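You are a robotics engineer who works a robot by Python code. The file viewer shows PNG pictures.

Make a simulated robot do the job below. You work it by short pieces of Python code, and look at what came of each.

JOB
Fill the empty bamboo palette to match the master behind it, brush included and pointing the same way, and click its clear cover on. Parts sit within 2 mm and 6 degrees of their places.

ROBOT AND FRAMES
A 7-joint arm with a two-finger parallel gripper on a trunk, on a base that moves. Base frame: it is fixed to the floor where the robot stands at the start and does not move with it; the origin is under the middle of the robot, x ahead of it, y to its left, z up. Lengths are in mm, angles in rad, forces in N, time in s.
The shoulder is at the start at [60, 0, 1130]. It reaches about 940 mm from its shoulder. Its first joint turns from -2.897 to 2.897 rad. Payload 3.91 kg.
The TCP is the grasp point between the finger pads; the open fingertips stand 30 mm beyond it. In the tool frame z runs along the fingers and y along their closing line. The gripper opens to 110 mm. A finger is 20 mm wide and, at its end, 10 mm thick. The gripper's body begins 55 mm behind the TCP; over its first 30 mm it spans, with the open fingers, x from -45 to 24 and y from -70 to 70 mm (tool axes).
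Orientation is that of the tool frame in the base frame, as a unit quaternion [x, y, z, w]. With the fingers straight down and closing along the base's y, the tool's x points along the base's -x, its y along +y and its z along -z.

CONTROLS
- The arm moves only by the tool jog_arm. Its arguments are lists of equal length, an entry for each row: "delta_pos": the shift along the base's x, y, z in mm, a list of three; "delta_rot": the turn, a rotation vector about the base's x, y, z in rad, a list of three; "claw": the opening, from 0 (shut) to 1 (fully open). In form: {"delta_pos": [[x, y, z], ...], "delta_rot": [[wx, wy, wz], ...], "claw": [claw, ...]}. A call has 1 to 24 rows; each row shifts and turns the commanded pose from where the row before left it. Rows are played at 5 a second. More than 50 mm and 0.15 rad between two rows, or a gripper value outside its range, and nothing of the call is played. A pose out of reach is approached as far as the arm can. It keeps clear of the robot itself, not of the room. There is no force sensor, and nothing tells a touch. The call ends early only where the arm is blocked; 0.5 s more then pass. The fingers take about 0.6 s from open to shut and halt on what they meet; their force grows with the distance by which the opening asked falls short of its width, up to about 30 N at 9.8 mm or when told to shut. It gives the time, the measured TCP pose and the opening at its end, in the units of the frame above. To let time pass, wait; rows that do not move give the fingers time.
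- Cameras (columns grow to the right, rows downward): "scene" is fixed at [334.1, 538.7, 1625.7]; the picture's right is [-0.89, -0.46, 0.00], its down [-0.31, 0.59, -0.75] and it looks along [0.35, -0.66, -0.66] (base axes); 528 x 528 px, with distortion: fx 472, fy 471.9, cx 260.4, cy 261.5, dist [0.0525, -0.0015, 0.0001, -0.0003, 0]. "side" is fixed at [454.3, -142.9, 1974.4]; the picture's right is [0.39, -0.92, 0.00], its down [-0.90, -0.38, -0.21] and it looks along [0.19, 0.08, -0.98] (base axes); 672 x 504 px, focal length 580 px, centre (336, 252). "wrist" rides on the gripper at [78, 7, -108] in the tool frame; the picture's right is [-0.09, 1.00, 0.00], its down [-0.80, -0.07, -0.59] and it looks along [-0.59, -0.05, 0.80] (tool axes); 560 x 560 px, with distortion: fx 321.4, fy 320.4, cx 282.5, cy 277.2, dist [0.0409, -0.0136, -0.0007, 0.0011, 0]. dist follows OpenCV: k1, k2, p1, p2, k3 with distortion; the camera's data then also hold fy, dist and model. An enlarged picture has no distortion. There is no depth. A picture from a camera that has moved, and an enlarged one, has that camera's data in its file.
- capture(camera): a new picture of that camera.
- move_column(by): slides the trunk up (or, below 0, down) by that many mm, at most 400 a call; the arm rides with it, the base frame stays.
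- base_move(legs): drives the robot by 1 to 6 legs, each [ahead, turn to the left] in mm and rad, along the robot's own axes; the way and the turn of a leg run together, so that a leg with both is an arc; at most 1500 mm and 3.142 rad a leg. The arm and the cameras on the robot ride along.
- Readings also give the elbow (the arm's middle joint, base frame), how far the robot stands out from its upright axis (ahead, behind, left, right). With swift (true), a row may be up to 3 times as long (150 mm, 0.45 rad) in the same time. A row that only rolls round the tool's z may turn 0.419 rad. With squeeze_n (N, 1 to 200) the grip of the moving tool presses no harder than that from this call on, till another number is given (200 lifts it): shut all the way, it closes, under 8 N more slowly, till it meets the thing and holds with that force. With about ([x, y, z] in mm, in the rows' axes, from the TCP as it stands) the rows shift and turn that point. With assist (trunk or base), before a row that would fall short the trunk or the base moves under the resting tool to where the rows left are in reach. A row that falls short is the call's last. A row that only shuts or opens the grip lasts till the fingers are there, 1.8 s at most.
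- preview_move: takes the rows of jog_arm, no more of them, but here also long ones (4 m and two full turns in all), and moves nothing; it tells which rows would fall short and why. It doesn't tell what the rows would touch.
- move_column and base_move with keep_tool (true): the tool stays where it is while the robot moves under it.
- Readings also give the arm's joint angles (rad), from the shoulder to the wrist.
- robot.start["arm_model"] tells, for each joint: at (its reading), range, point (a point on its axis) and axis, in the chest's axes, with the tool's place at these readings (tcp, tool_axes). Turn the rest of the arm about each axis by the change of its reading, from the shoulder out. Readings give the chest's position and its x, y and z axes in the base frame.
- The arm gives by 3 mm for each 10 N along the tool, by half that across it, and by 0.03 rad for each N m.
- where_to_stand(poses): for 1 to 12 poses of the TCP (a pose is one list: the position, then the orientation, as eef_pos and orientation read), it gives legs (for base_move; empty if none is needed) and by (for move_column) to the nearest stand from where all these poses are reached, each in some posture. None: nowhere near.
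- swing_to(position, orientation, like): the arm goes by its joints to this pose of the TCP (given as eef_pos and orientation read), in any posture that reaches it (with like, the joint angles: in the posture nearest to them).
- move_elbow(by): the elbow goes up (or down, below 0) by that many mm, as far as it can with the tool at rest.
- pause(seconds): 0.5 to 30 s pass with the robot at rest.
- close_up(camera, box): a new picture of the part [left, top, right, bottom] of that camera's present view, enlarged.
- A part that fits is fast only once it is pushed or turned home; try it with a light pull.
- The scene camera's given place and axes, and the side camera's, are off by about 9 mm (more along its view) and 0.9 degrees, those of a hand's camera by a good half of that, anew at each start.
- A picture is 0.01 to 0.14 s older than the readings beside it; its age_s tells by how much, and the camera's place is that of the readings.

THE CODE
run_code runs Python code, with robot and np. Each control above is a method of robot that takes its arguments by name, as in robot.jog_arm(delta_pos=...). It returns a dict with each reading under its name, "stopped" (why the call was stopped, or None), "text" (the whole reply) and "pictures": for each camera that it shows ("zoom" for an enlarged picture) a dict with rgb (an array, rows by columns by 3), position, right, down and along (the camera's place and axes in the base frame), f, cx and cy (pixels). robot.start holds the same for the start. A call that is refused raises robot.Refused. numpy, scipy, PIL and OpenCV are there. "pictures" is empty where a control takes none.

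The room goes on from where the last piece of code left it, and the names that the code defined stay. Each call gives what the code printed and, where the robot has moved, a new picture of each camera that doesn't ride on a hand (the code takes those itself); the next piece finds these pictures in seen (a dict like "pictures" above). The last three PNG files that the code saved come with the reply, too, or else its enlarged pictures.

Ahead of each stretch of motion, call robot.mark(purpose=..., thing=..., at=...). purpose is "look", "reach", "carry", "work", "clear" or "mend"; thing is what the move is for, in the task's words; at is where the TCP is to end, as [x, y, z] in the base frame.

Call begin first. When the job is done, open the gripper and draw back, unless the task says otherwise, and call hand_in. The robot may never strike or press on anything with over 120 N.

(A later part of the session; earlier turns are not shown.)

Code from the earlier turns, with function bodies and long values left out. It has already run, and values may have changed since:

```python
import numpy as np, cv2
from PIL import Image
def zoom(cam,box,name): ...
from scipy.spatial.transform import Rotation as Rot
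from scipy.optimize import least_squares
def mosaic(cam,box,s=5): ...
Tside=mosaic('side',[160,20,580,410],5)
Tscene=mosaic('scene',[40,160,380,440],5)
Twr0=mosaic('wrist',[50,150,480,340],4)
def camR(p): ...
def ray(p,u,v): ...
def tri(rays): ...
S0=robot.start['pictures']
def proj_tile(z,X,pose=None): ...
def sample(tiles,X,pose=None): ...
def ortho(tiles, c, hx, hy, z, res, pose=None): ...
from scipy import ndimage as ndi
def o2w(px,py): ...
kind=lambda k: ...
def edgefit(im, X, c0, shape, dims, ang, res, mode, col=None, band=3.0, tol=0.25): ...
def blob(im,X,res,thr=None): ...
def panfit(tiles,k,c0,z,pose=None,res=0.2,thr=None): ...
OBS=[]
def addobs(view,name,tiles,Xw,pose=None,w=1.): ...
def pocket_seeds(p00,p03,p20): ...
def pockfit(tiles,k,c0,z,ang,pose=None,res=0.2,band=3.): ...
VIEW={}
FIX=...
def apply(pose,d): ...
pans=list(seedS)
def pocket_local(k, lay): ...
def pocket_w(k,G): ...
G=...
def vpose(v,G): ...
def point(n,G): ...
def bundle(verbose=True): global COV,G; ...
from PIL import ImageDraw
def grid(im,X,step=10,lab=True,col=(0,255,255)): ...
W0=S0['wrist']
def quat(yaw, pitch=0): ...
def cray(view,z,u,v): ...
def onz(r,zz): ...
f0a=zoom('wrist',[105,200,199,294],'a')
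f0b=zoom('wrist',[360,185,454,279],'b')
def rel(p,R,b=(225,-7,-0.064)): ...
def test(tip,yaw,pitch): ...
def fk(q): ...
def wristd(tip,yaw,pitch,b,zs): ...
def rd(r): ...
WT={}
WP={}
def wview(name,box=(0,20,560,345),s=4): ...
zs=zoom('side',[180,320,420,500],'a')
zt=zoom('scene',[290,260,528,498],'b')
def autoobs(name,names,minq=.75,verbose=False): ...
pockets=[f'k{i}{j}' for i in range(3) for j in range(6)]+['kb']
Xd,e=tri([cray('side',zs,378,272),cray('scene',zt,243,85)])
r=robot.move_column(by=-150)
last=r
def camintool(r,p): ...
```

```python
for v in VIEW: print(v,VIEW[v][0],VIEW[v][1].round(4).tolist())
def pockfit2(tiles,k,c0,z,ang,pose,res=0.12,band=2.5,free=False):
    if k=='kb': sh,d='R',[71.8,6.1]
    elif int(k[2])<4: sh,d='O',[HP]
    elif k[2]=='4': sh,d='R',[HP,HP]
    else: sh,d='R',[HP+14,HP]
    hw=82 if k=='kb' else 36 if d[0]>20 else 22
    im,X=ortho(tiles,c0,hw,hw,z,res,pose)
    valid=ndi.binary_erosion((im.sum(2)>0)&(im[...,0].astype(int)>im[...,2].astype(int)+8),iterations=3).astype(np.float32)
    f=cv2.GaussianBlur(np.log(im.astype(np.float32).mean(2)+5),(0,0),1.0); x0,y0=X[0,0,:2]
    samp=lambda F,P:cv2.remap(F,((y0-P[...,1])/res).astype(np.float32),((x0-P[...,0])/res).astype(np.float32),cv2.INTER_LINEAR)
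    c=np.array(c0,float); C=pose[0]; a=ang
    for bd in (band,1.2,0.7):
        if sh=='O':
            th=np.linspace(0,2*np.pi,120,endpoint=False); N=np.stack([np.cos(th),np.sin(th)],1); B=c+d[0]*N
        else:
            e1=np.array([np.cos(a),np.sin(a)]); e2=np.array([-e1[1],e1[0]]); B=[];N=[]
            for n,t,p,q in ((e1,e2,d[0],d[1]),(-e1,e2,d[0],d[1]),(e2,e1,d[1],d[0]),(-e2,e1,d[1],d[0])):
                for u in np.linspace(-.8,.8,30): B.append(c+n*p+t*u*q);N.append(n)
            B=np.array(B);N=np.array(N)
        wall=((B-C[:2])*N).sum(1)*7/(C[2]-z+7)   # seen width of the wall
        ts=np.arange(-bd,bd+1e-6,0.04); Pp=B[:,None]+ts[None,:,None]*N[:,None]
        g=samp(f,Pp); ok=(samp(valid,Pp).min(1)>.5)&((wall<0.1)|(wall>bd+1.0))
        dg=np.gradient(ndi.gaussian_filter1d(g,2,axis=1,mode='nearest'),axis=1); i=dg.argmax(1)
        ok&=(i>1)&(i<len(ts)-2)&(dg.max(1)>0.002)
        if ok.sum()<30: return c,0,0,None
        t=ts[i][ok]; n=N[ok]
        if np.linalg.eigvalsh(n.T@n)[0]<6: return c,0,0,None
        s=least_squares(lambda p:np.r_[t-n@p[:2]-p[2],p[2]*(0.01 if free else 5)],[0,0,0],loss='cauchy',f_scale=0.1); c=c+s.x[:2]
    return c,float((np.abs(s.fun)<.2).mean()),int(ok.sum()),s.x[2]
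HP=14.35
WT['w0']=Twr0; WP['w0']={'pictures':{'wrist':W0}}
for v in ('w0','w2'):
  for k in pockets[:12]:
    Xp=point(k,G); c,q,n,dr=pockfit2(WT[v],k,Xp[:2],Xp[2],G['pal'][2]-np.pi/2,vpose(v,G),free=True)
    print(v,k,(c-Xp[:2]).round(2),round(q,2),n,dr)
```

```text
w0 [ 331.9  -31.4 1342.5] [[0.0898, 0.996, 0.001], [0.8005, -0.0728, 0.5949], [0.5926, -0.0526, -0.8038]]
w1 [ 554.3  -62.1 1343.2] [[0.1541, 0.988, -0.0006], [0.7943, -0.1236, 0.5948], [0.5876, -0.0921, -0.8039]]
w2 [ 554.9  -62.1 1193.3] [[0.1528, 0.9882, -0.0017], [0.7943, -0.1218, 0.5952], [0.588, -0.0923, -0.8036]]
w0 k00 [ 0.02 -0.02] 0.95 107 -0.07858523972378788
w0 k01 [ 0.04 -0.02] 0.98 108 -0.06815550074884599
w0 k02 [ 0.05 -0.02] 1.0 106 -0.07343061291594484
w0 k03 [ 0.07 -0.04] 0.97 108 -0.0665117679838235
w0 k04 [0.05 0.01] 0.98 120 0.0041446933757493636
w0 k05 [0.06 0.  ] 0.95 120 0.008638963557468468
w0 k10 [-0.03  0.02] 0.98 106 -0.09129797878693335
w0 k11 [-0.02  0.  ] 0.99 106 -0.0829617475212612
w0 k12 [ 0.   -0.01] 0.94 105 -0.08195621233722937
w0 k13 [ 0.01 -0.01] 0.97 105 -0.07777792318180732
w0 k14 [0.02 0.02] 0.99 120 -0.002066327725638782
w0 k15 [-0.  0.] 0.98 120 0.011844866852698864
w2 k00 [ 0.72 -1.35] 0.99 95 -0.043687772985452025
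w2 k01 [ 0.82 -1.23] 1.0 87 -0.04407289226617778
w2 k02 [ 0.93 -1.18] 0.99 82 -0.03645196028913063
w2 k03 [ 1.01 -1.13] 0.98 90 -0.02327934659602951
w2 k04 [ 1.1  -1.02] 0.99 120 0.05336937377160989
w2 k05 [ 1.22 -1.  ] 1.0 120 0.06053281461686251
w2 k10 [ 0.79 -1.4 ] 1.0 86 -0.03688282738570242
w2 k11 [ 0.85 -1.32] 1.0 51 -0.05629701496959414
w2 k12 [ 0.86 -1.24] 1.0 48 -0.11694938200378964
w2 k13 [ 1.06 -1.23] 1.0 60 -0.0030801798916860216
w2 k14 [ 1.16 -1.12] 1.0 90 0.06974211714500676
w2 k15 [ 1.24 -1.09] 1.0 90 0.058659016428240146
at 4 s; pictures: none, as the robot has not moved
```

```python
RCT0=np.mean([camintool(robot.start,Twr0[0])[1],camintool(last,WT['w2'][0])[1],camintool({'eef_pos':[631.3,-74.7,1233.4],'orientation':[0.033,0.999,0,0.001]},WT['w1'][0])[1]],0)
U,_,Vt=np.linalg.svd(RCT0); RCT0=U@Vt; CT0=np.array([77.8,7.3,-108.3])
def autoobs(name,names,minq=.8,verbose=False,lim=5):
    global OBS
    T=WT[name]; pose=vpose(name,G); n=0
    OBS=[o for o in OBS if not(o[0]==name and o[1] in names)]
    for k in names:
        Xp=point(k,G); u,v,d=proj_tile(WP[name]['pictures']['wrist'],Xp,pose)
        if not(d>0 and 8<u<552 and 20<v<325): continue
        try:
            if k in pans:
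                c,dm,an,q=panfit(T,k,Xp[:2],Xp[2],pose,res=0.15); ex={'O':[12.8],'S':[12.75,12.75],'R':[26.7,12.75]}[kind(k)]
                good=q>minq and np.abs(np.array(dm)-ex).max()<0.3
            else:
                c,q,m,dm=pockfit2(T,k,Xp[:2],Xp[2],G['pal'][2]-np.pi/2,pose); good=q>minq and m>=60
        except Exception as e: continue
        good=good and np.linalg.norm(c-Xp[:2])<lim
        if verbose: print(k,(c-Xp[:2]).round(2),np.round(dm or 0,2),round(q,2),good)
        if good: addobs(name,k,T,[*c,Xp[2]],pose); n+=1
    return n
G['n_w2']=np.zeros(6)
for v in ('w0','w1','w2'): print(v,autoobs(v,pans+pockets))
for v,T in (('side',Tside),('scene',Tscene)):
    OBS=[o for o in OBS if not(o[0]==v and o[1] in pockets)]
    for k in pockets:
        Xp=point(k,G); c,q,m,dr=pockfit2(T,k,Xp[:2],Xp[2],G['pal'][2]-np.pi/2,vpose(v,G),res=0.2)
        if q>.7 and m>=50: addobs(v,k,T,[*c,Xp[2]],vpose(v,G))
FO=[] # fingertip corners: (xy, sign x, y)
def addtip(z,u,v,sx,y): FO.append((np.array([(u-z['cx'])/z['f'],(v-z['cy'])/z['f']]),sx,y))
addtip(f0a,316,168,1,-55);addtip(f0a,385,362,-1,-55);addtip(f0b,180,149,1,55);addtip(f0b,155,362,-1,55)
G['fw']=np.array([10.])
def he(g): return apply((CT0,RCT0),g['he'])
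def tipres(g):
    C,R=he(g); out=[]
    for xy,sx,y in FO:
        q=R@(np.array([sx*g['fw'][0],y,30])-C); out+=list((q[:2]/q[2]-xy)*q[2]/0.3)
    return np.r_[out,(g['fw'][0]-10)/0.7]
EXTRA=[tipres]
import inspect
def bundle(verbose=True):
    global G,COV
    for v in VIEW: G.setdefault('n_'+v,np.zeros(6))
    keys=list(G); sizes=[len(G[k]) for k in keys]; idx=np.r_[0,np.cumsum(sizes)]
    un=lambda p:{k:p[idx[i]:idx[i+1]] for i,k in enumerate(keys)}
    byv={}
    for v,n,xy,w in OBS: byv.setdefault(v,[]).append((n,xy,w))
    names=sorted({o[1] for o in OBS}); ni={n:i for i,n in enumerate(names)}
    arr={v:(np.array([ni[o[0]] for o in l]),np.array([o[1] for o in l]),np.array([o[2] for o in l])) for v,l in byv.items()}
    def res(p):
        g=un(p); out=[]; PT=np.array([point(n,g) for n in names])
        for v,(ii,xy,w) in arr.items():
            C,R=vpose(v,g); q=(PT[ii]-C)@R.T
            e=(q[:,:2]/q[:,2:]-xy)*q[:,2:]/(0.25 if v in FIX else 0.1)*w[:,None]
            out.append((e/np.sqrt(np.sqrt(1+(e*e).sum(1,keepdims=True)/4))).ravel())
        for v in FIX: out.append(g[v]/np.r_[6,6,9,[.011]*3])
        out.append(g['he']/np.r_[3,3,4,[.006]*3])
        for v in VIEW: out.append(g['n_'+v]/np.r_[[.5]*3,[.0015]*3])
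        for f in EXTRA: out.append(f(g))
        return np.concatenate(out)
    p0=np.concatenate([G[k] for k in keys]); s=least_squares(res,p0,x_scale='jac',max_nfev=12)
    G={k:v.copy() for k,v in un(s.x).items()}; sd=un(np.sqrt(np.diag(np.linalg.pinv(s.jac.T@s.jac))))
    if verbose:
        print('cost',round(2*s.cost,1),'n',len(s.fun))
        for k in ('he','pal','lay','zp','fw'): print(k,G[k].round(4),'+-',sd[k].round(4))
        for v in VIEW: print(v,G['n_'+v].round(4))
    return s,sd
np.set_printoptions(suppress=True,linewidth=160)
s,sd=bundle(); print(tipres(G).round(1))
for k in pans: print(k,G[k].round(1),end='; ')
```

```text
w0 22
w1 14
w2 14
cost 42.9 n 303
he [ 4.3554 -0.5227 -1.0554  0.0064  0.0023  0.0006] +- [0.2993 0.2468 0.431  0.0012 0.0016 0.0017]
pal [630.2526  10.9508  -0.0649 925.4725] +- [0.6035 0.4463 0.0021 1.0168]
lay [  38.0978   38.0896  153.4164  206.5763  110.3457 -107.7981] +- [0.0927 0.0928 0.3685 0.4938 0.4337 0.3749]
zp [917.1529] +- [1.0429]
fw [9.6303] +- [0.1637]
w0 [-0.6021  0.2044 -0.213   0.0004  0.0011  0.0013]
w1 [ 0.1227  0.0685  0.4789 -0.0001  0.0002 -0.0005]
w2 [ 0.4657 -0.3604 -0.2541 -0.     -0.0008 -0.0018]
[-0.1  0.4  0.2  0.9 -0.  -0.4  0.  -0.8 -0.5]
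blue [522.6 170.3]; green [517.5 122. ]; goldS [562.  114.9]; brown [644.9 153.6]; purpleS [644.7  90.5]; teal [752.2  55.7]; brownR [758.5 142.2]; purple [876.5  51.2]; orangeR [895.  121.6]; white [997.3 134.4]; whiteS [1042.3   72.5]; orange [ 994.5 -379.9]; grey [ 912.9 -300.7]; redR [ 905.4 -370. ]; red [ 809.8 -319.2]; black [ 833.7 -400. ]; pink [ 737.8 -367.3]; yellow [ 674.8 -297.3]; greenS [ 672.  -380.2]; tan [ 614.  -351.3]; pinkR [ 540.  -338.8];
at 4 s; pictures: none, as the robot has not moved
```

```python
def tool_from_cam(pose):
    Ct,Rt=he(G); C,R=pose; M=R.T@Rt   # tool axes in base
    return C-M@Ct, Rot.from_matrix(M)
P,R=tool_from_cam(vpose('w2',G)); print(P,R.as_euler('xyz'))
CMD=[P.copy(),R]; CLAW=[1.0]
def tip2tcp(tip,R): return np.array(tip,float)-R.apply([0,0,30])
def send(Ps,Rs,cl,preview=False,**kw):
    global last
    dp=[];dr=[];p,r=CMD
    for P,R in zip(Ps,Rs):
        dp.append((P-p).round(3).tolist()); dr.append((R*r.inv()).as_rotvec().round(5).tolist()); p,r=P,R
    cl=[float(np.clip(c,0,1)) for c in cl]
    if preview: return robot.preview_move(delta_pos=dp,delta_rot=dr,claw=cl)['text']
    last=robot.jog_arm(delta_pos=dp,delta_rot=dr,claw=cl,**kw)
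    CMD[0],CMD[1]=np.array(Ps[-1],float),Rs[-1]; CLAW[0]=cl[-1]
    P,R=rd(last)
    print('  t',last['clock'],'pos',P,'err',(P-CMD[0]).round(1),'rot',(R*CMD[1].inv()).as_rotvec().round(3),'open',last['opening'],'STOP: '+str(last['stopped']) if last['stopped'] else '')
    if last['stopped']: raise RuntimeError(last['text'])
    return last
def plan(ctrl,R1,claw=None,vmax=46,nmin=3,rot=(0.1,0.9),cw=(0.1,0.7)):
    # Bezier through control points from the commanded pose, eased
    from scipy.special import comb
    Cp=np.array([CMD[0]]+[np.array(c,float) for c in ctrl]); m=len(Cp)-1
    u=np.linspace(0,1,400); B=sum(comb(m,i)*(u**i*(1-u)**(m-i))[:,None]*Cp[i] for i in range(m+1))
    L=np.r_[0,np.cumsum(np.linalg.norm(np.diff(B,axis=0),axis=1))]
    rv=(R1*CMD[1].inv()).as_rotvec(); c0=CLAW[0]; c1=c0 if claw is None else claw
    for n in range(nmin,25):
        t=np.arange(1,n+1)/n; tt=np.linspace(0,1,200); a=min(.5,2.5/n); v=np.minimum(1,np.minimum(tt/a,(1-tt)/a)+.05); sc=np.r_[0,np.cumsum((v[1:]+v[:-1]))]; sc/=sc[-1]
        s=np.interp(t,tt,sc); Ps=np.stack([np.interp(s*L[-1],L,B[:,i]) for i in range(3)],1)
        w=np.clip((t-rot[0])/(rot[1]-rot[0]),0,1); w=.6*w+.4*w*w*(3-2*w)
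        if np.linalg.norm(np.diff(np.r_[[CMD[0]],Ps],axis=0),axis=1).max()<=vmax and np.diff(np.r_[0,w]).max()*np.linalg.norm(rv)<=0.145: break
    else: raise ValueError('too long')
    Rs=[Rot.from_rotvec(rv*x)*CMD[1] for x in w]
    return list(Ps),Rs,list(c0+(c1-c0)*np.clip((t-cw[0])/(cw[1]-cw[0]),0,1))
UP=np.array([0,0,1.])
def arch(P1,R1,claw=None,h0=40,h1=40,**kw):
    return plan([CMD[0]+UP*h0,np.array(P1)+UP*h1,P1],R1,claw,**kw)
def line(P1,R1=None,n=2,claw=None,**kw):
    R1=R1 or CMD[1]; t=np.arange(1,n+1)/n; s=1-(1-t)**1.6
    rv=(R1*CMD[1].inv()).as_rotvec()
    return [CMD[0]+(np.array(P1)-CMD[0])*x for x in s],[Rot.from_rotvec(rv*x)*CMD[1] for x in s],[CLAW[0] if claw is None else claw]*n
def grip(c,**kw): return send([CMD[0]],[CMD[1]],[c],**kw)
YP=G['pal'][2]
R1=quat(YP); P1=tip2tcp([*G['teal'],G['zp'][0]+14],R1)
pl=plan([P1+UP*60,P1],R1,40/110); print(len(pl[0]),send(*pl,preview=True))
send(*pl)
wview('w3')
Image.fromarray(WP['w3']['pictures']['wrist']['rgb']).save('a.png')
f1=zoom('wrist',[205,180,335,310],'b')
```

```text
[ 631.86596269  -73.9331406  1085.10358551] [3.14115548 0.00165725 3.07582854]
8 every row is in reach
  t 6.4 pos [752.8  55.6 962.2] err [ 0.6 -0.1  1. ] rot [-0.    -0.002 -0.001] open 40.2
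at 6 s; pictures: scene, side, a.png, b.png
```

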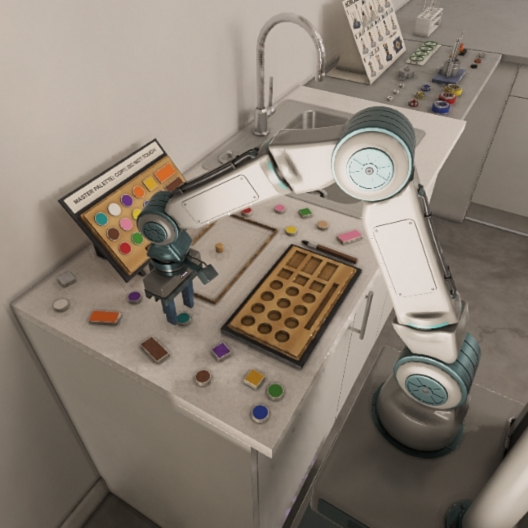

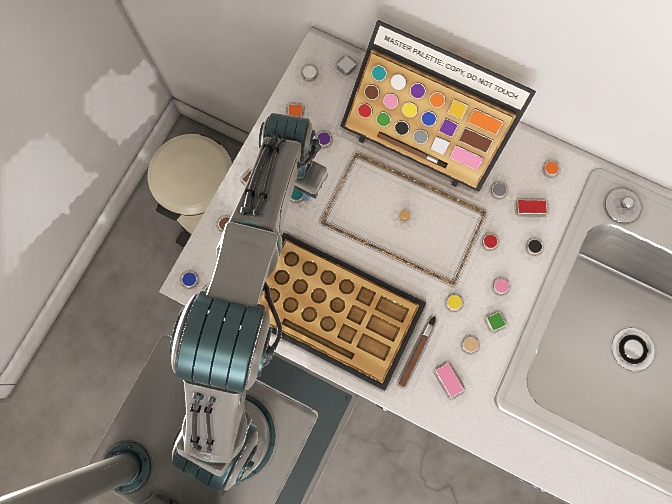

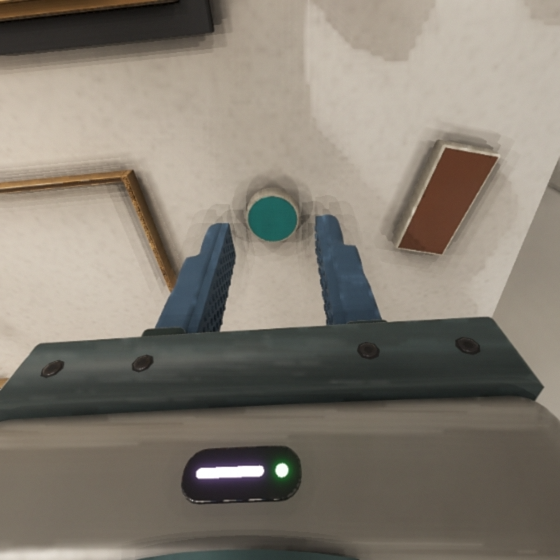

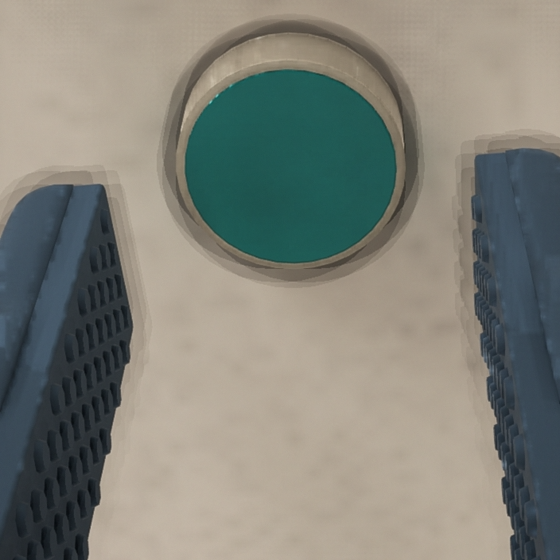

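```python
a=S0['side']['rgb'].astype(int); b=seen['side']['rgb'].astype(int)
d=np.abs(a-b).sum(2).clip(0,255).astype(np.uint8)
Image.fromarray(d).resize((1008,756)).save('a.png')
a=S0['scene']['rgb'].astype(int); b=seen['scene']['rgb'].astype(int)
Image.fromarray(np.abs(a-b).sum(2).clip(0,255).astype(np.uint8)).resize((792,792)).save('b.png')
zoom('side',[310,130,500,300],'c')
print(last['text'])
```

```text
clock: 6.4
eef_pos: [752.8, 55.6, 962.2]
orientation: [0.033, 0.999, 0.0, 0.001]
opening: 40.2
joint angles: [0.019, 0.342, 0.279, 1.819, -0.112, 0.995, 0.307]
elbow: [447.8, -12.7, 1325.7]
joints allow a turn about the tool's z of: [2.967, -4.189]
trunk travel left (down, up): [-425.0, 185.0]
robot x, y, heading: [225.6, -8.4, -0.066]
stands out: [576.0, 250.0, 258.0, 258.0]
chest position: [225.9, -7.1, 979.7]
chest axes: [[0.9979, -0.0654, -0.0001], [0.0654, 0.9979, -0.0001], [0.0001, 0.0001, 1.0]]
at 6 s; pictures: a.png, b.png, c.png
```

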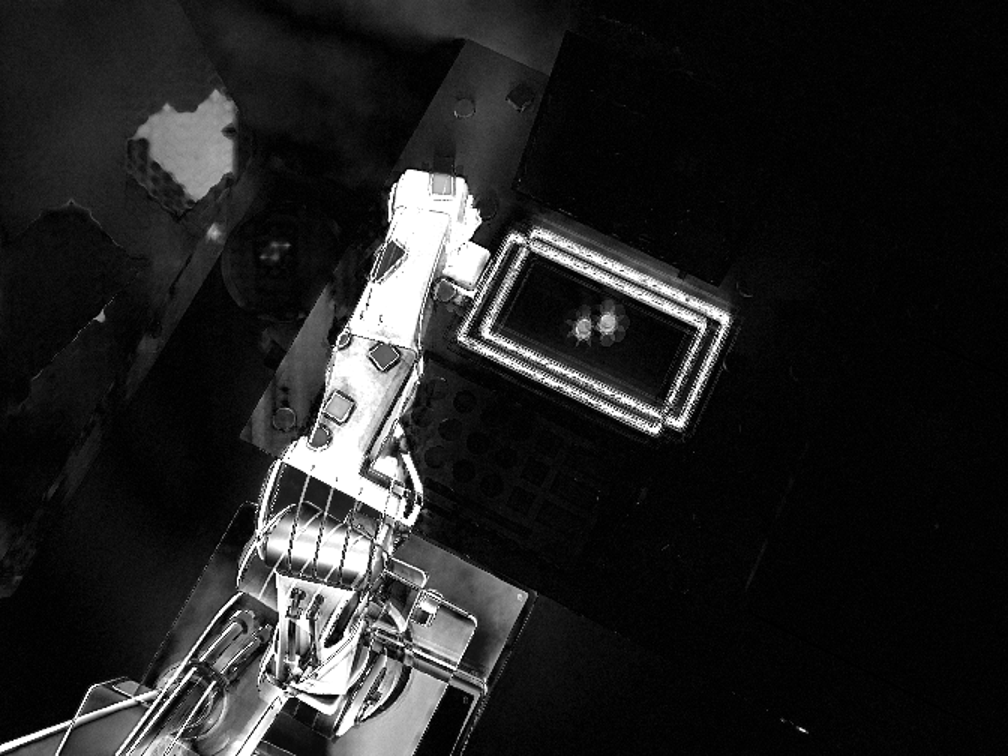

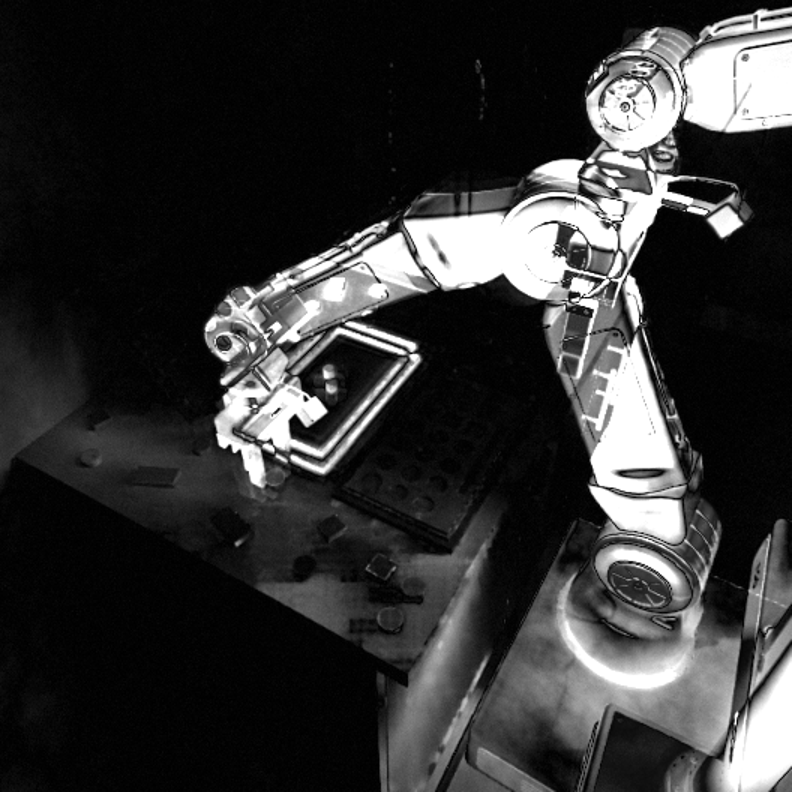

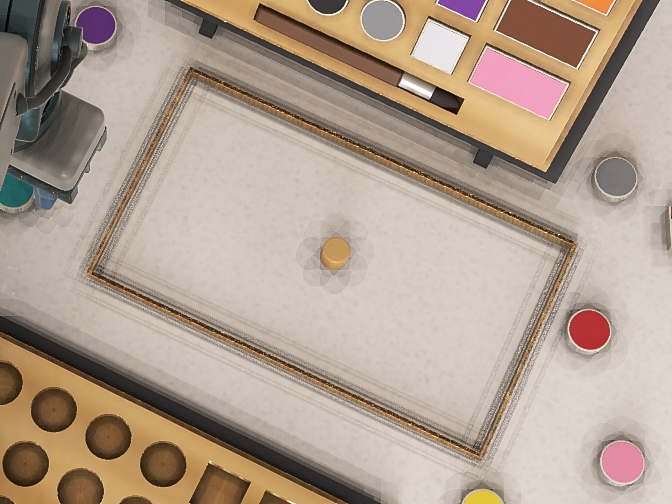

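```python
addtip(f1,105,184,1,-20.05);addtip(f1,133,325,-1,-20.05);addtip(f1,476,155,1,20.05)
G['n_w3']=np.zeros(6)
print(autoobs('w3',['teal','brownR'],verbose=True))
s,sd=bundle(); print(tipres(G).round(1))
P,R=tool_from_cam(vpose('w3',G)); print('tool',P,R.as_euler('xyz'),'cmd',CMD[0],G['teal'])
im,X=ortho(WT['w3'],G['teal'],30,40,G['zp'][0],0.08,vpose('w3',G)); grid(im,X,5).save('a.png')
```

```text
teal [-0.95 -0.01] [13.02] 1.0 True
brownR [-0.96  0.25] [26.96 12.93] 1.0 True
2
cost 56.6 n 319
he [ 4.2547 -0.4789 -0.6713  0.0063  0.0016  0.0017] +- [0.2542 0.2257 0.4108 0.0012 0.0014 0.0015]
pal [629.9353  10.8941  -0.0635 925.8201] +- [0.4237 0.3358 0.0017 0.7025]
lay [  38.0312   38.0209  153.1519  206.2222  110.1531 -107.5952] +- [0.0635 0.064  0.25   0.3351 0.3875 0.3181]
zp [917.5222] +- [0.7125]
fw [9.5191] +- [0.1286]
w0 [-0.7407  0.2191 -0.1159  0.0004  0.0012  0.0014]
w1 [ 0.1697 -0.1044  0.4355 -0.0004  0.0001 -0.0005]
w2 [ 0.5169 -0.4492 -0.5543 -0.0002 -0.0009 -0.0017]
w3 [ 0.0434  0.2452  0.2344  0.0004  0.0001 -0.0001]
[-0.5  0.2 -0.4  0.3  0.4 -0.2  0.5 -1.1  0.9 -0.1  1.7  0.9 -2.4  0.  -0.7]
tool [753.55531461  56.40880795 962.22665434] [-3.14045008  0.00075592  3.07510013] cmd [752.15510077  55.70129386 961.15291898] [751.5254301   55.70666114]
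at 6 s; pictures: a.png
```

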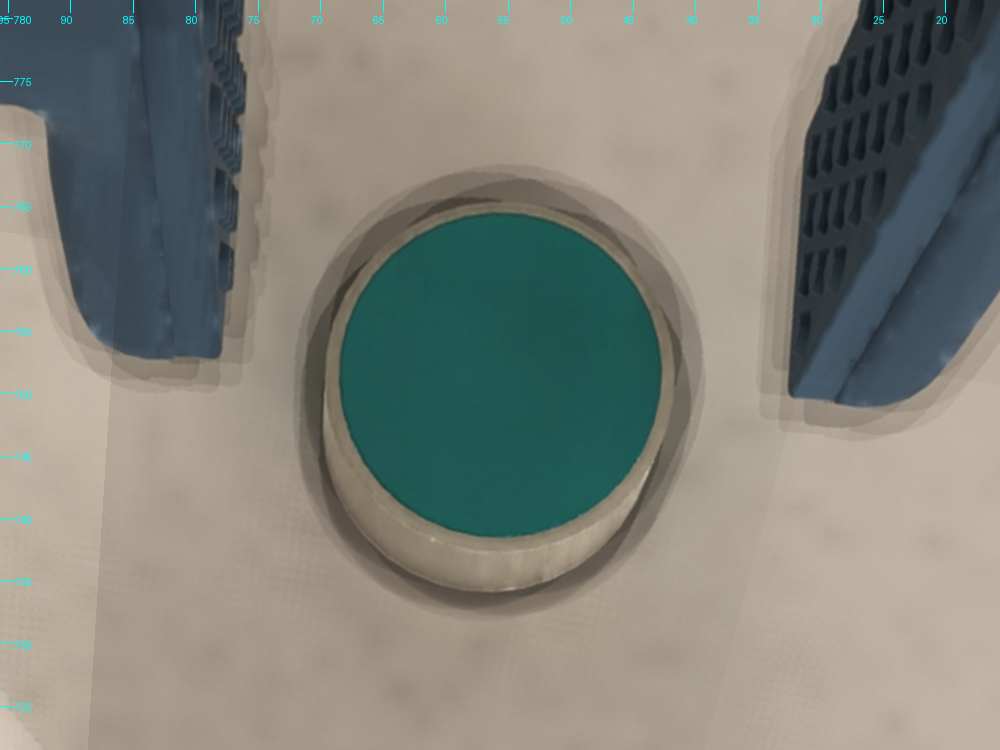

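```python
off=P-CMD[0]
tgt=tip2tcp([*G['teal'],G['zp'][0]-4.2],CMD[1])-off
send(*line(tgt,n=2))
grip(0,squeeze_n=10)
wview('w4')
Image.fromarray(WP['w4']['pictures']['wrist']['rgb']).save('a.png')
f2=zoom('wrist',[225,190,325,290],'b')
zoom('scene',[140,275,228,363],'c')
```

```text
t 7.3 pos [749.1  54.  942.6] err [-1.  -1.   0.4] rot [-0.    -0.004 -0.001] open 40.2 
  t 8.5 pos [749.4  54.3 942.4] err [-0.7 -0.7  0.2] rot [-0.002 -0.004 -0.001] open 27.2
at 9 s; pictures: scene, side, a.png, b.png, c.png
```

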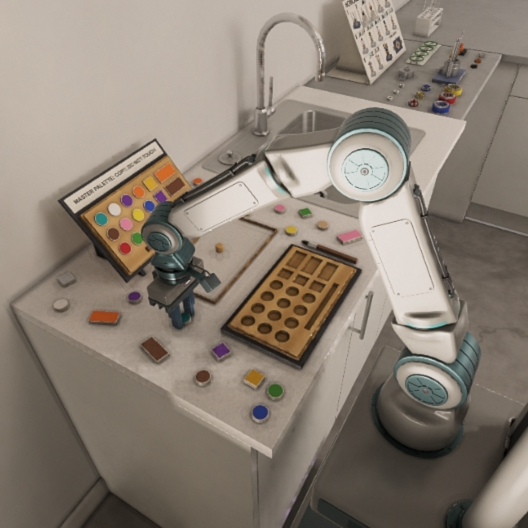

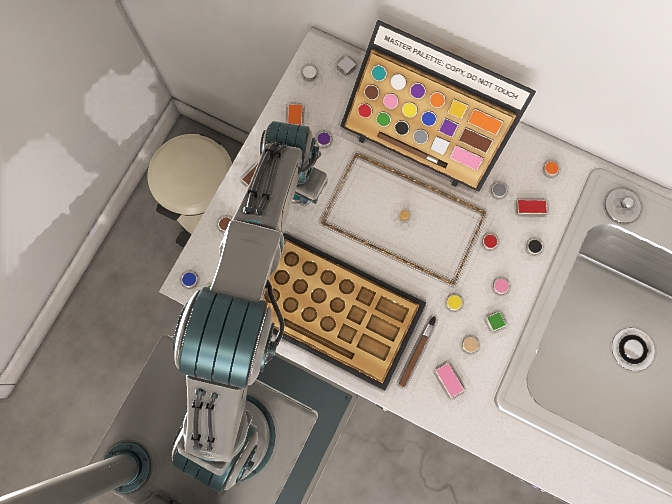

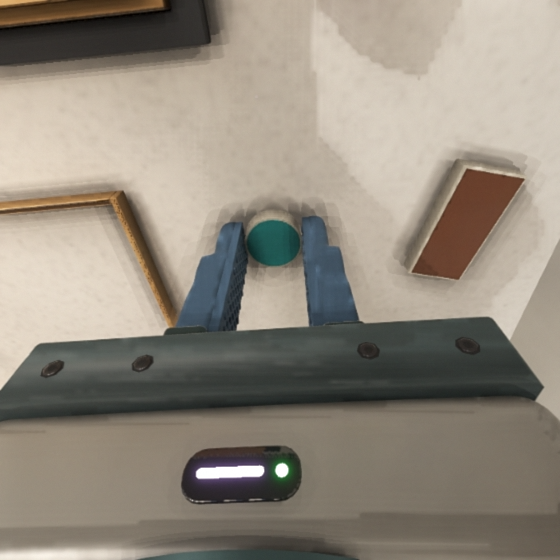

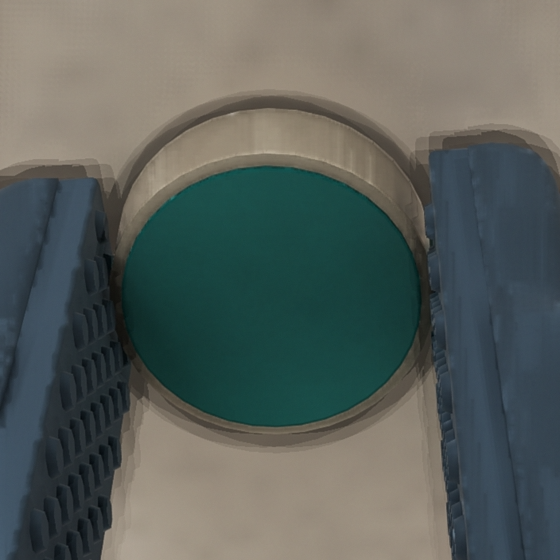

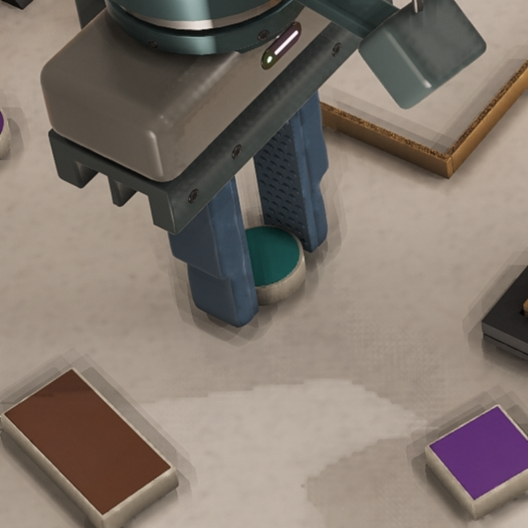

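```python
RC=12.95
def contour(sh,d,n=96):
    if sh=='O':
        th=np.linspace(0,2*np.pi,n,endpoint=False); N=np.stack([np.cos(th),np.sin(th),0*th],1); return N*d[0],N
    B=[];N=[]
    for nn,t,p,q in (((1,0,0),(0,1,0),d[0],d[1]),((-1,0,0),(0,1,0),d[0],d[1]),((0,1,0),(1,0,0),d[1],d[0]),((0,-1,0),(1,0,0),d[1],d[0])):
        for u in np.linspace(-.88,.88,n//4): B.append(np.array(nn)*p+np.array(t)*u*q); N.append(nn)
    return np.array(B,float),np.array(N,float)
def sampf(tiles,X,pose):
    out=np.zeros(X.shape[:2]+(3,),np.float32); best=np.zeros(X.shape[0])
    for z in tiles:
        u,v,d=proj_tile(z,X,pose); H,W=z['rgb'].shape[:2]
        m=np.minimum(np.minimum(u,W-u),np.minimum(v,H-v)).min(1); sel=(m>best)&(d.min(1)>0)
        if not sel.any(): continue
        if 'blur' not in z: z['blur']=cv2.GaussianBlur(z['rgb'].astype(np.float32),(0,0),0.7)
        im=cv2.remap(z['blur'],(u-.5).astype(np.float32),(v-.5).astype(np.float32),cv2.INTER_LINEAR)
        out[sel]=im[sel]; best[sel]=m[sel]
    return out,best>0
def pan3d(tiles,pose,kd,c,ang=0.,tilt=True,fixz=False,bands=(3,1.5,.7,.5),dims=None,R0=None):
    # pose of a pan's coloured face: centre, yaw of its long axis, tilts
    d=dims or {'O':[RC],'S':[RC,RC],'R':[RC+14,RC]}[kd]; B,N=contour('O' if kd=='O' else 'R',d)
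    R0=R0 or Rot.identity()
    p=np.r_[c,ang,0,0,0]; C,Rc=pose; z0=c[2]
    M=lambda p:(Rot.from_rotvec([p[4],p[5],0])*R0*Rot.from_euler('z',p[3])).as_matrix()
    for bd in bands:
        m=M(p); ts=np.arange(-bd-.3,bd+.3,0.025); Pw=p[:3]+((B+N*p[6])[:,None]+ts[None,:,None]*N[:,None])@m.T
        V,ok=sampf(tiles,Pw,pose)
        col=V[:,:10].mean(1,keepdims=True); g=np.linalg.norm(V-col,axis=2)/(np.linalg.norm(col,axis=2)+30)
        dg=np.gradient(ndi.gaussian_filter1d(g,2.5,axis=1,mode='nearest'),axis=1)
        # first strong edge going outward
        mx=dg[:,12:-4].max(1,keepdims=True); pk=(dg>np.roll(dg,1,1))&(dg>=np.roll(dg,-1,1))&(dg>0.4*mx); pk[:,:10]=False; pk[:,-3:]=False
        i=pk.argmax(1); ok&=pk.any(1)&(mx[:,0]>0.002)
        E=Pw[np.arange(len(B)),i][ok]; D=E-C; Bo,No=B[ok],N[ok]
        def fn(p):
            m=M(p); t=((p[:3]-C)@m[:,2])/(D@m[:,2]); L=(C+D*t[:,None]-p[:3])@m
            e=np.linalg.norm(L[:,:2],axis=1)-d[0]-p[6] if kd=='O' else ((L-Bo)*No).sum(1)-p[6]
            w=(1. if tilt and bd<1 else 300.)
            return np.r_[e,p[4]*w,p[5]*(w*3),(p[3]-ang)*(10 if kd=='O' else .01),(p[2]-z0)*(10 if fixz else 0.003 if bd<2 else .1),p[6]*(0.001 if fixz else 30)]
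        s=least_squares(fn,p,loss='cauchy' if bd<2 else 'soft_l1',f_scale=0.05 if bd<1 else .3); p=s.x
    return p,float((np.abs(s.fun[:-5])<.1).sum()/len(B))
for v in ('w3',):
    for k in ('teal','brownR'):
        p,q=pan3d(WT[v],vpose(v,G),kind(k),point(k,G),np.radians(160),tilt=False,fixz=True); print(v,k,p.round(3),q)
G['n_w4']=np.zeros(6)
p,q=pan3d(WT['w4'],vpose('w4',G),'R',point('brownR',G),np.radians(160),tilt=False); print('brownR',p.round(3),q,point('brownR',G))
for tl in (False,True):
    p,q=pan3d([f2],vpose('w4',G),'O',point('teal',G),tilt=tl); print('teal',p.round(3),q)
    P,R=tool_from_cam(vpose('w4',G)); print(P,R.inv().apply(p[:3]-P))
```

```text
w3 teal [751.529  55.692 917.522   2.793  -0.     -0.      0.018] 0.9583333333333334
w3 brownR [757.747 142.124 917.522   2.808   0.      0.     -0.101] 1.0
brownR [757.241 142.767 916.94    2.808  -0.      0.     -0.   ] 1.0 [757.75151821 142.10644622 917.52215994]
teal [750.351  55.251 918.11    0.     -0.     -0.     -0.   ] 0.7083333333333334
[749.47436329  55.39333031 942.69983368] [-0.85476884 -0.05941967 24.59120336]
teal [750.857  55.133 917.215   0.     -0.005  -0.015  -0.   ] 0.71875
[749.47436329  55.39333031 942.69983368] [-1.36651991 -0.14329279 25.48645728]
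at 9 s; pictures: none, as the robot has not moved
```

```python
p,q=pan3d([f2],vpose('w4',G),'O',point('teal',G),tilt=False,fixz=True); print(p.round(3),q)
P,R=tool_from_cam(vpose('w4',G)); hold=R.inv().apply(p[:3]-P); print(hold)
PH=9.3
R1=quat(G['pal'][2]); K=point('k00',G)
P1=K+UP*(PH+3)-R1.apply(hold)
robot.mark(purpose='carry',thing='teal round pan',at=(P1-UP*6).round(1).tolist())
pl=arch(P1,R1,h0=50,h1=40); print(len(pl[0]))
send(*pl)
wview('w5')
Image.fromarray(WP['w5']['pictures']['wrist']['rgb']).save('a.png')
f3=zoom('wrist',[225,190,325,290],'b')
```

```text
[750.697  55.177 917.522   0.     -0.     -0.      0.057] 0.7083333333333334
[-1.20450011 -0.11023613 25.17923767]
6
  t 10.2 pos [627.2  10.  961.7] err [-1.5 -1.1 -1.6] rot [-0.    -0.004 -0.003] open 27.2
at 10 s; pictures: scene, side, a.png, b.png
```

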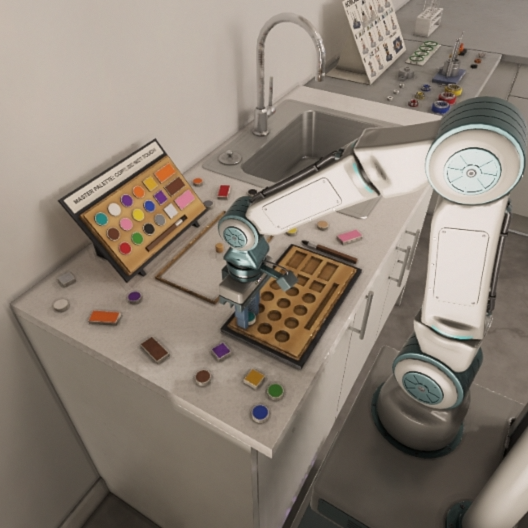

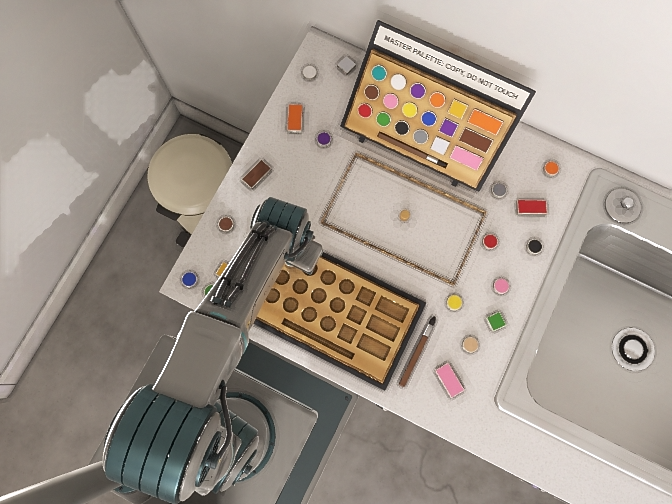

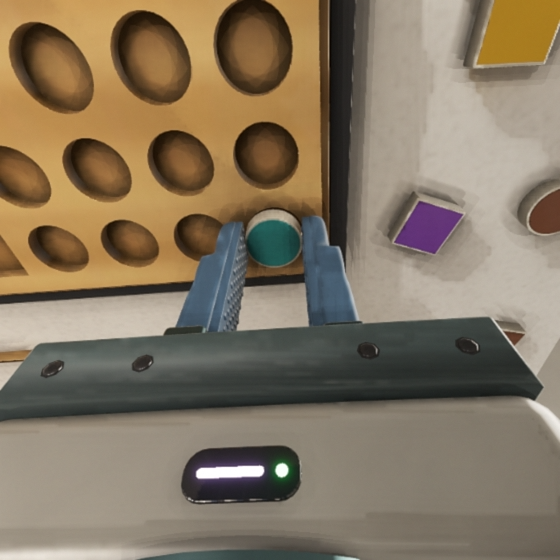

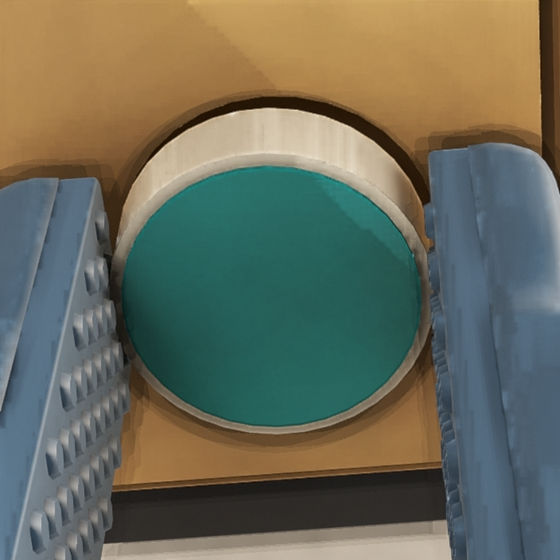

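```python
G['n_w5']=np.zeros(6)
print(autoobs('w5',[k for k in pockets if k!='k00']+['purpleS','goldS'],verbose=True))
s,sd=bundle()
pose=vpose('w5',G); P,R=tool_from_cam(pose); print('tool',P,P-CMD[0])
K=point('k00',G); pan=P+R.apply(hold); print('pan by hold',pan-K)
for tl in (False,True):
    p,q=pan3d([f3],pose,'O',pan,tilt=tl); print('pan by fit',(p[:3]-K).round(2),p[4:].round(3),q)
p,q=pan3d([f3],pose,'O',pan,tilt=False,fixz=True); print('pan by fit',(p[:3]-K).round(2),p[4:].round(3),q)
im,X=ortho([f3],K[:2],22,22,K[2],0.05,pose)
I=grid(im,X,5); d=ImageDraw.Draw(I); c=440; r=14.4/.05; d.ellipse([c-r,c-r,c+r,c+r],outline=(255,0,0)); I.save('a.png')
```

```text
k01 [-0.33 -0.81] 0.16 0.95 True
k02 [-0.39 -1.02] 0.16 0.96 True
k03 [-0.4  -1.23] 0.18 0.98 True
k10 [-0.52 -0.58] 0.12 0.9 True
k11 [-0.54 -0.79] 0.15 0.97 True
k12 [-0.57 -0.99] 0.17 0.94 True
k13 [-0.6  -1.19] 0.16 0.97 True
k20 [0. 0.] 0 0 False
k21 [-0.72 -0.75] 0.16 0.99 True
k22 [-0.77 -0.94] 0.18 0.97 True
purpleS [-0.24 -0.29] [12.97 12.92] 1.0 True
goldS [ 5.46 -0.91] [12.92  6.8 ] 0.98 False
10
cost 59.9 n 351
he [ 4.2263 -0.4614 -0.6751  0.0062  0.0014  0.0018] +- [0.2391 0.2133 0.4107 0.0011 0.0013 0.0014]
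pal [629.6496  10.7556  -0.0633 926.2896] +- [0.3809 0.2956 0.0017 0.6011]
lay [  37.9918   37.9822  152.991   206.0077  110.0351 -107.4822] +- [0.0561 0.0571 0.22   0.2947 0.3779 0.3084]
zp [917.9785] +- [0.614]
fw [9.5198] +- [0.1285]
w0 [-0.8205  0.2507 -0.1122  0.0005  0.0014  0.0014]
w1 [ 0.1368 -0.1699  0.3445 -0.0005  0.0003 -0.0005]
w2 [ 0.462  -0.4502 -0.7807 -0.0003 -0.0007 -0.0018]
w3 [-0.1386  0.1862 -0.0254  0.0003  0.0002 -0.0001]
w4 [ 0. -0.  0. -0. -0. -0.]
w5 [ 0.3512  0.09    0.5686  0.0002 -0.0007  0.0002]
tool [627.68619249  10.57006749 963.00187758] [-1.0540516  -0.51049537 -0.29744198]
pan by hold [-0.70350385 -0.38455137 11.53626741]
pan by fit [-1.02 -0.35 12.07] [-0. -0. -0.] 0.7395833333333334
pan by fit [-0.52 -0.45 11.2 ] [-0.002 -0.017 -0.   ] 0.78125
pan by fit [-0.7  -0.41 11.54] [-0.    -0.     0.053] 0.75
at 10 s; pictures: a.png
```

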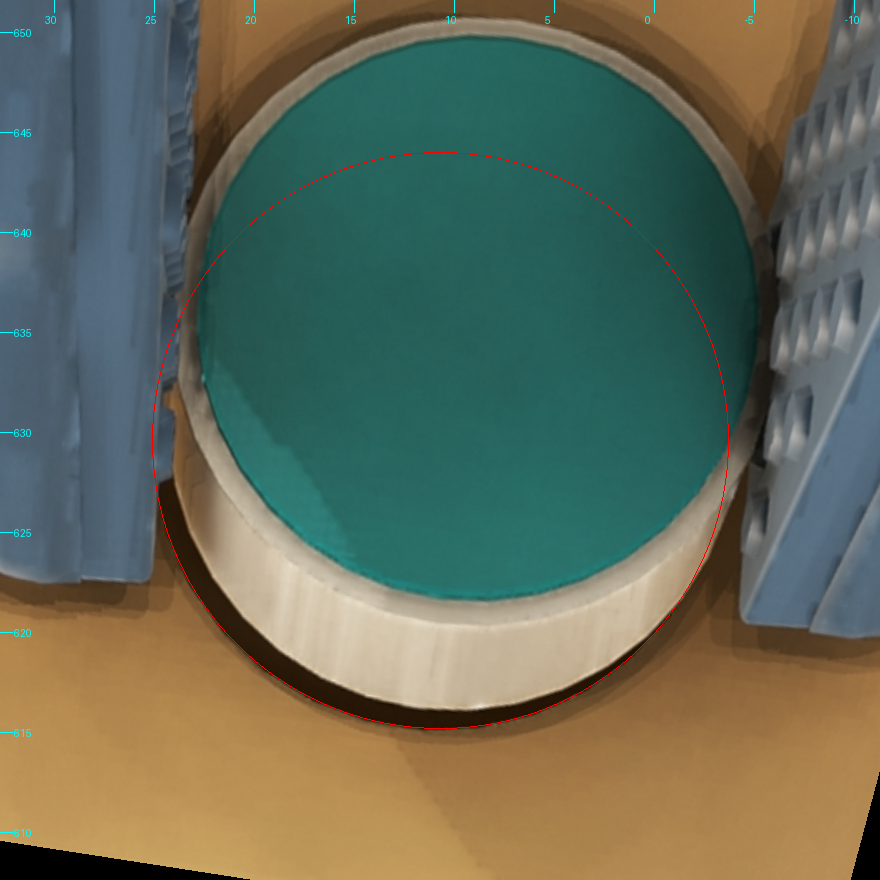

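```python
HP=14.5; RC=13.0
EXTRA=[tipres,lambda g:(g['lay'][:4]-[38,38,153,206])/0.02]
send(*line(CMD[0]+[0.62,0.40,-1.4],n=1))
def pnp(name,names,verbose=False,mosa=True):
    # place of the hand camera from things of known place
    global OBS
    G['n_'+name]=np.zeros(6)
    for it in range(2):
        n=autoobs(name,names,verbose=verbose and it==1)
        l=[o for o in OBS if o[0]==name]
        if not l: return vpose(name,G),0
        PT=np.array([point(o[1],G) for o in l]); xy=np.array([o[2] for o in l]); base=apply(VIEW[name],G['he'])
        def res(d):
            C,R=apply(base,d); q=(PT-C)@R.T; e=(q[:,:2]/q[:,2:]-xy)*q[:,2:]/0.08
            return np.r_[(e/np.sqrt(np.sqrt(1+(e*e).sum(1,keepdims=True)/4))).ravel(),d/np.r_[[.5]*3,[.0015]*3]]
        s=least_squares(res,G['n_'+name],x_scale='jac'); G['n_'+name]=s.x
    print('  pnp',name,'n',len(l),'rms',(np.sqrt(np.mean(s.fun[:-6]**2))*.08).round(3),'d',s.x.round(4))
    return vpose(name,G),len(l)
wview('w6'); pose,n=pnp('w6',[k for k in pockets if k!='k00']+['purpleS'])
P,R=tool_from_cam(pose); print('tool',P,P-CMD[0]); pan=P+R.apply(hold); print('pan by hold',pan-K)
f3=zoom('wrist',[225,190,325,290],'b')
im,X=ortho([f3],K[:2],22,22,K[2],0.05,pose)
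I=grid(im,X,5); d=ImageDraw.Draw(I); c=440; r=14.5/.05; d.ellipse([c-r,c-r,c+r,c+r],outline=(255,0,0)); I.save('a.png')
```

```text
t 10.7 pos [629.2  10.3 961.6] err [-0.2 -1.2 -0.3] rot [-0.002 -0.004 -0.003] open 27.2 
  pnp w6 n 10 rms 0.011 d [ 0.0201  0.3567 -0.7272  0.0008  0.0007 -0.0002]
tool [629.06455327  10.40417846 961.82923401] [-0.29569083 -1.0763844  -0.07008555]
pan by hold [ 0.64952259 -0.55729369 10.36242386]
at 11 s; pictures: scene, side, b.png, a.png
```

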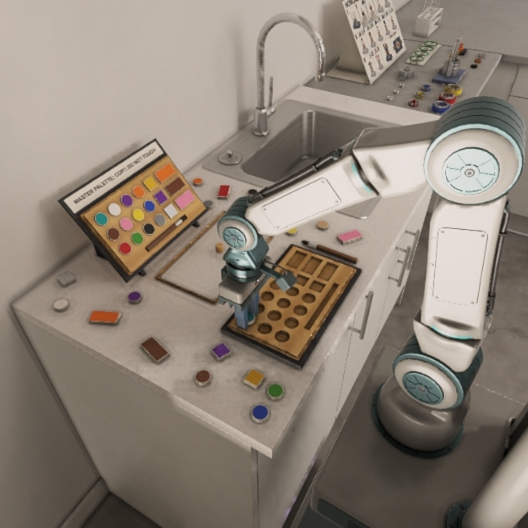

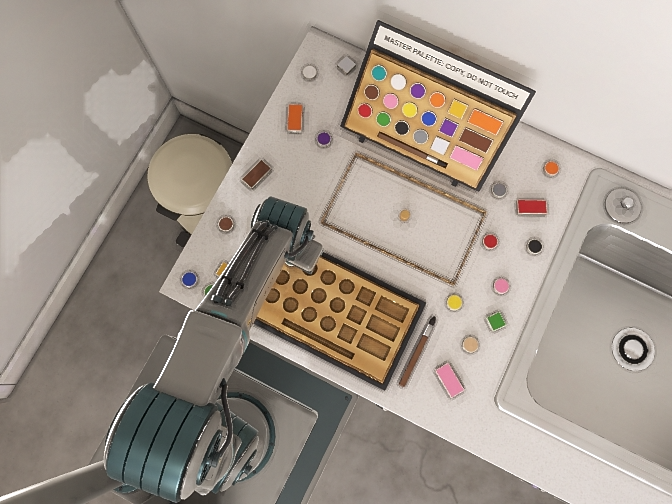

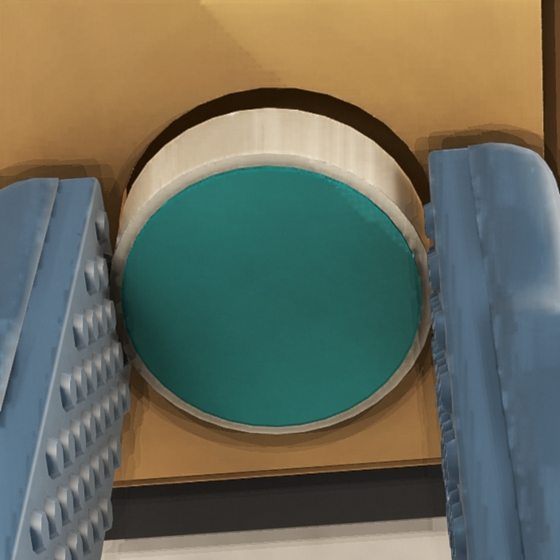

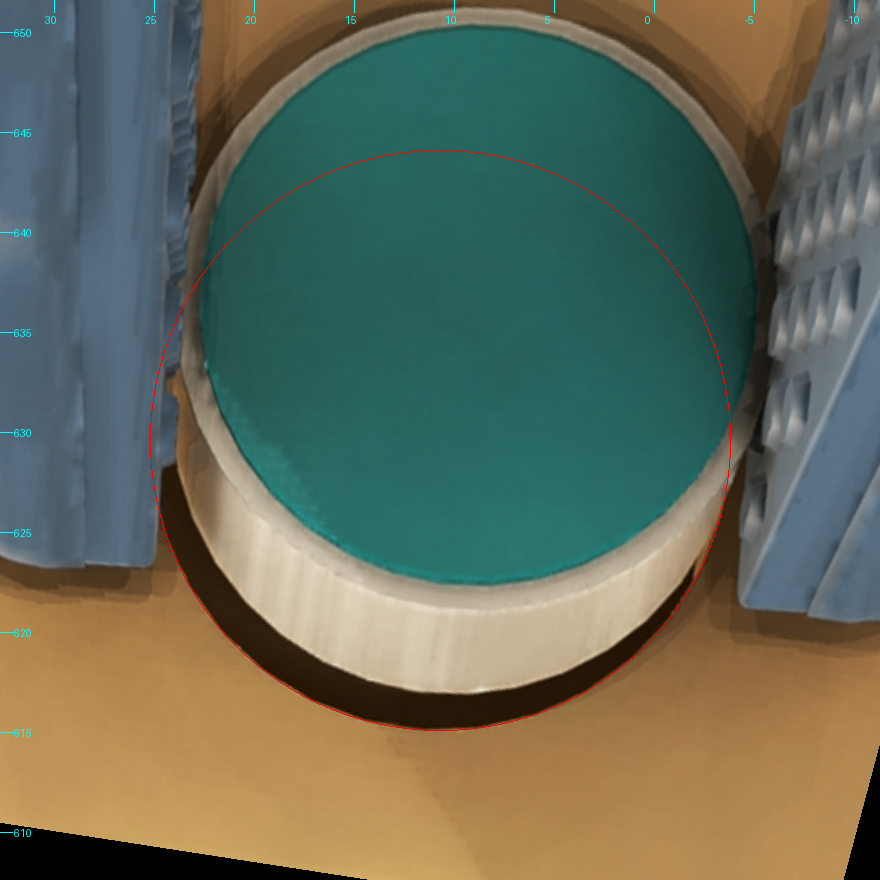

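```python
wview('w7'); pose,n=pnp('w7',[k for k in pockets if k!='k00']+['purpleS'])
P,R=tool_from_cam(pose); print('tool',P,P-CMD[0]); pan=P+R.apply(hold); print('pan by hold',pan-K)
print([ (t['position'].tolist(),t['age_s']) for t in WT['w7'][:3]],[ (t['position'].tolist(),t['age_s']) for t in WT['w5'][:3]],WP['w5']['pictures']['wrist']['position'],WP['w6']['pictures']['wrist']['position'],WP['w7']['taken'])
print(last['text'])
```

```text
pnp w7 n 10 rms 0.01 d [ 0.0185  0.3606 -0.7237  0.0008  0.0008 -0.0002]
tool [629.06755784  10.40031497 961.82769395] [-0.29268625 -1.08024788 -0.07162561]
pan by hold [ 0.65221026 -0.56091144 10.36086625]
[([551.9, 22.9, 1069.2], 0.042), ([551.9, 22.9, 1069.2], 0.042), ([551.9, 22.9, 1069.2], 0.042)] [([549.8, 22.8, 1071.5], 0.023), ([549.8, 22.8, 1071.5], 0.023), ([549.8, 22.8, 1071.5], 0.023)] [ 549.8   22.8 1071.5] [ 551.9   22.9 1069.2] 
clock: 10.7
eef_pos: [629.2, 10.3, 961.6]
orientation: [0.033, 0.999, -0.001, 0.002]
opening: 27.2
joint angles: [0.119, 0.033, 0.25, 2.225, -0.012, 0.883, 0.14]
elbow: [333.2, -12.8, 1356.4]
joints allow a turn about the tool's z of: [2.793, -3.142]
trunk travel left (down, up): [-425.0, 185.0]
robot x, y, heading: [225.6, -8.4, -0.066]
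stands out: [452.0, 250.0, 258.0, 258.0]
chest position: [225.8, -7.2, 979.7]
chest axes: [[0.9979, -0.0654, 0.0001], [0.0654, 0.9979, -0.0001], [-0.0001, 0.0001, 1.0]]
at 11 s; pictures: 217_zoom.png, 218_zoom.png, 219_zoom.png
```

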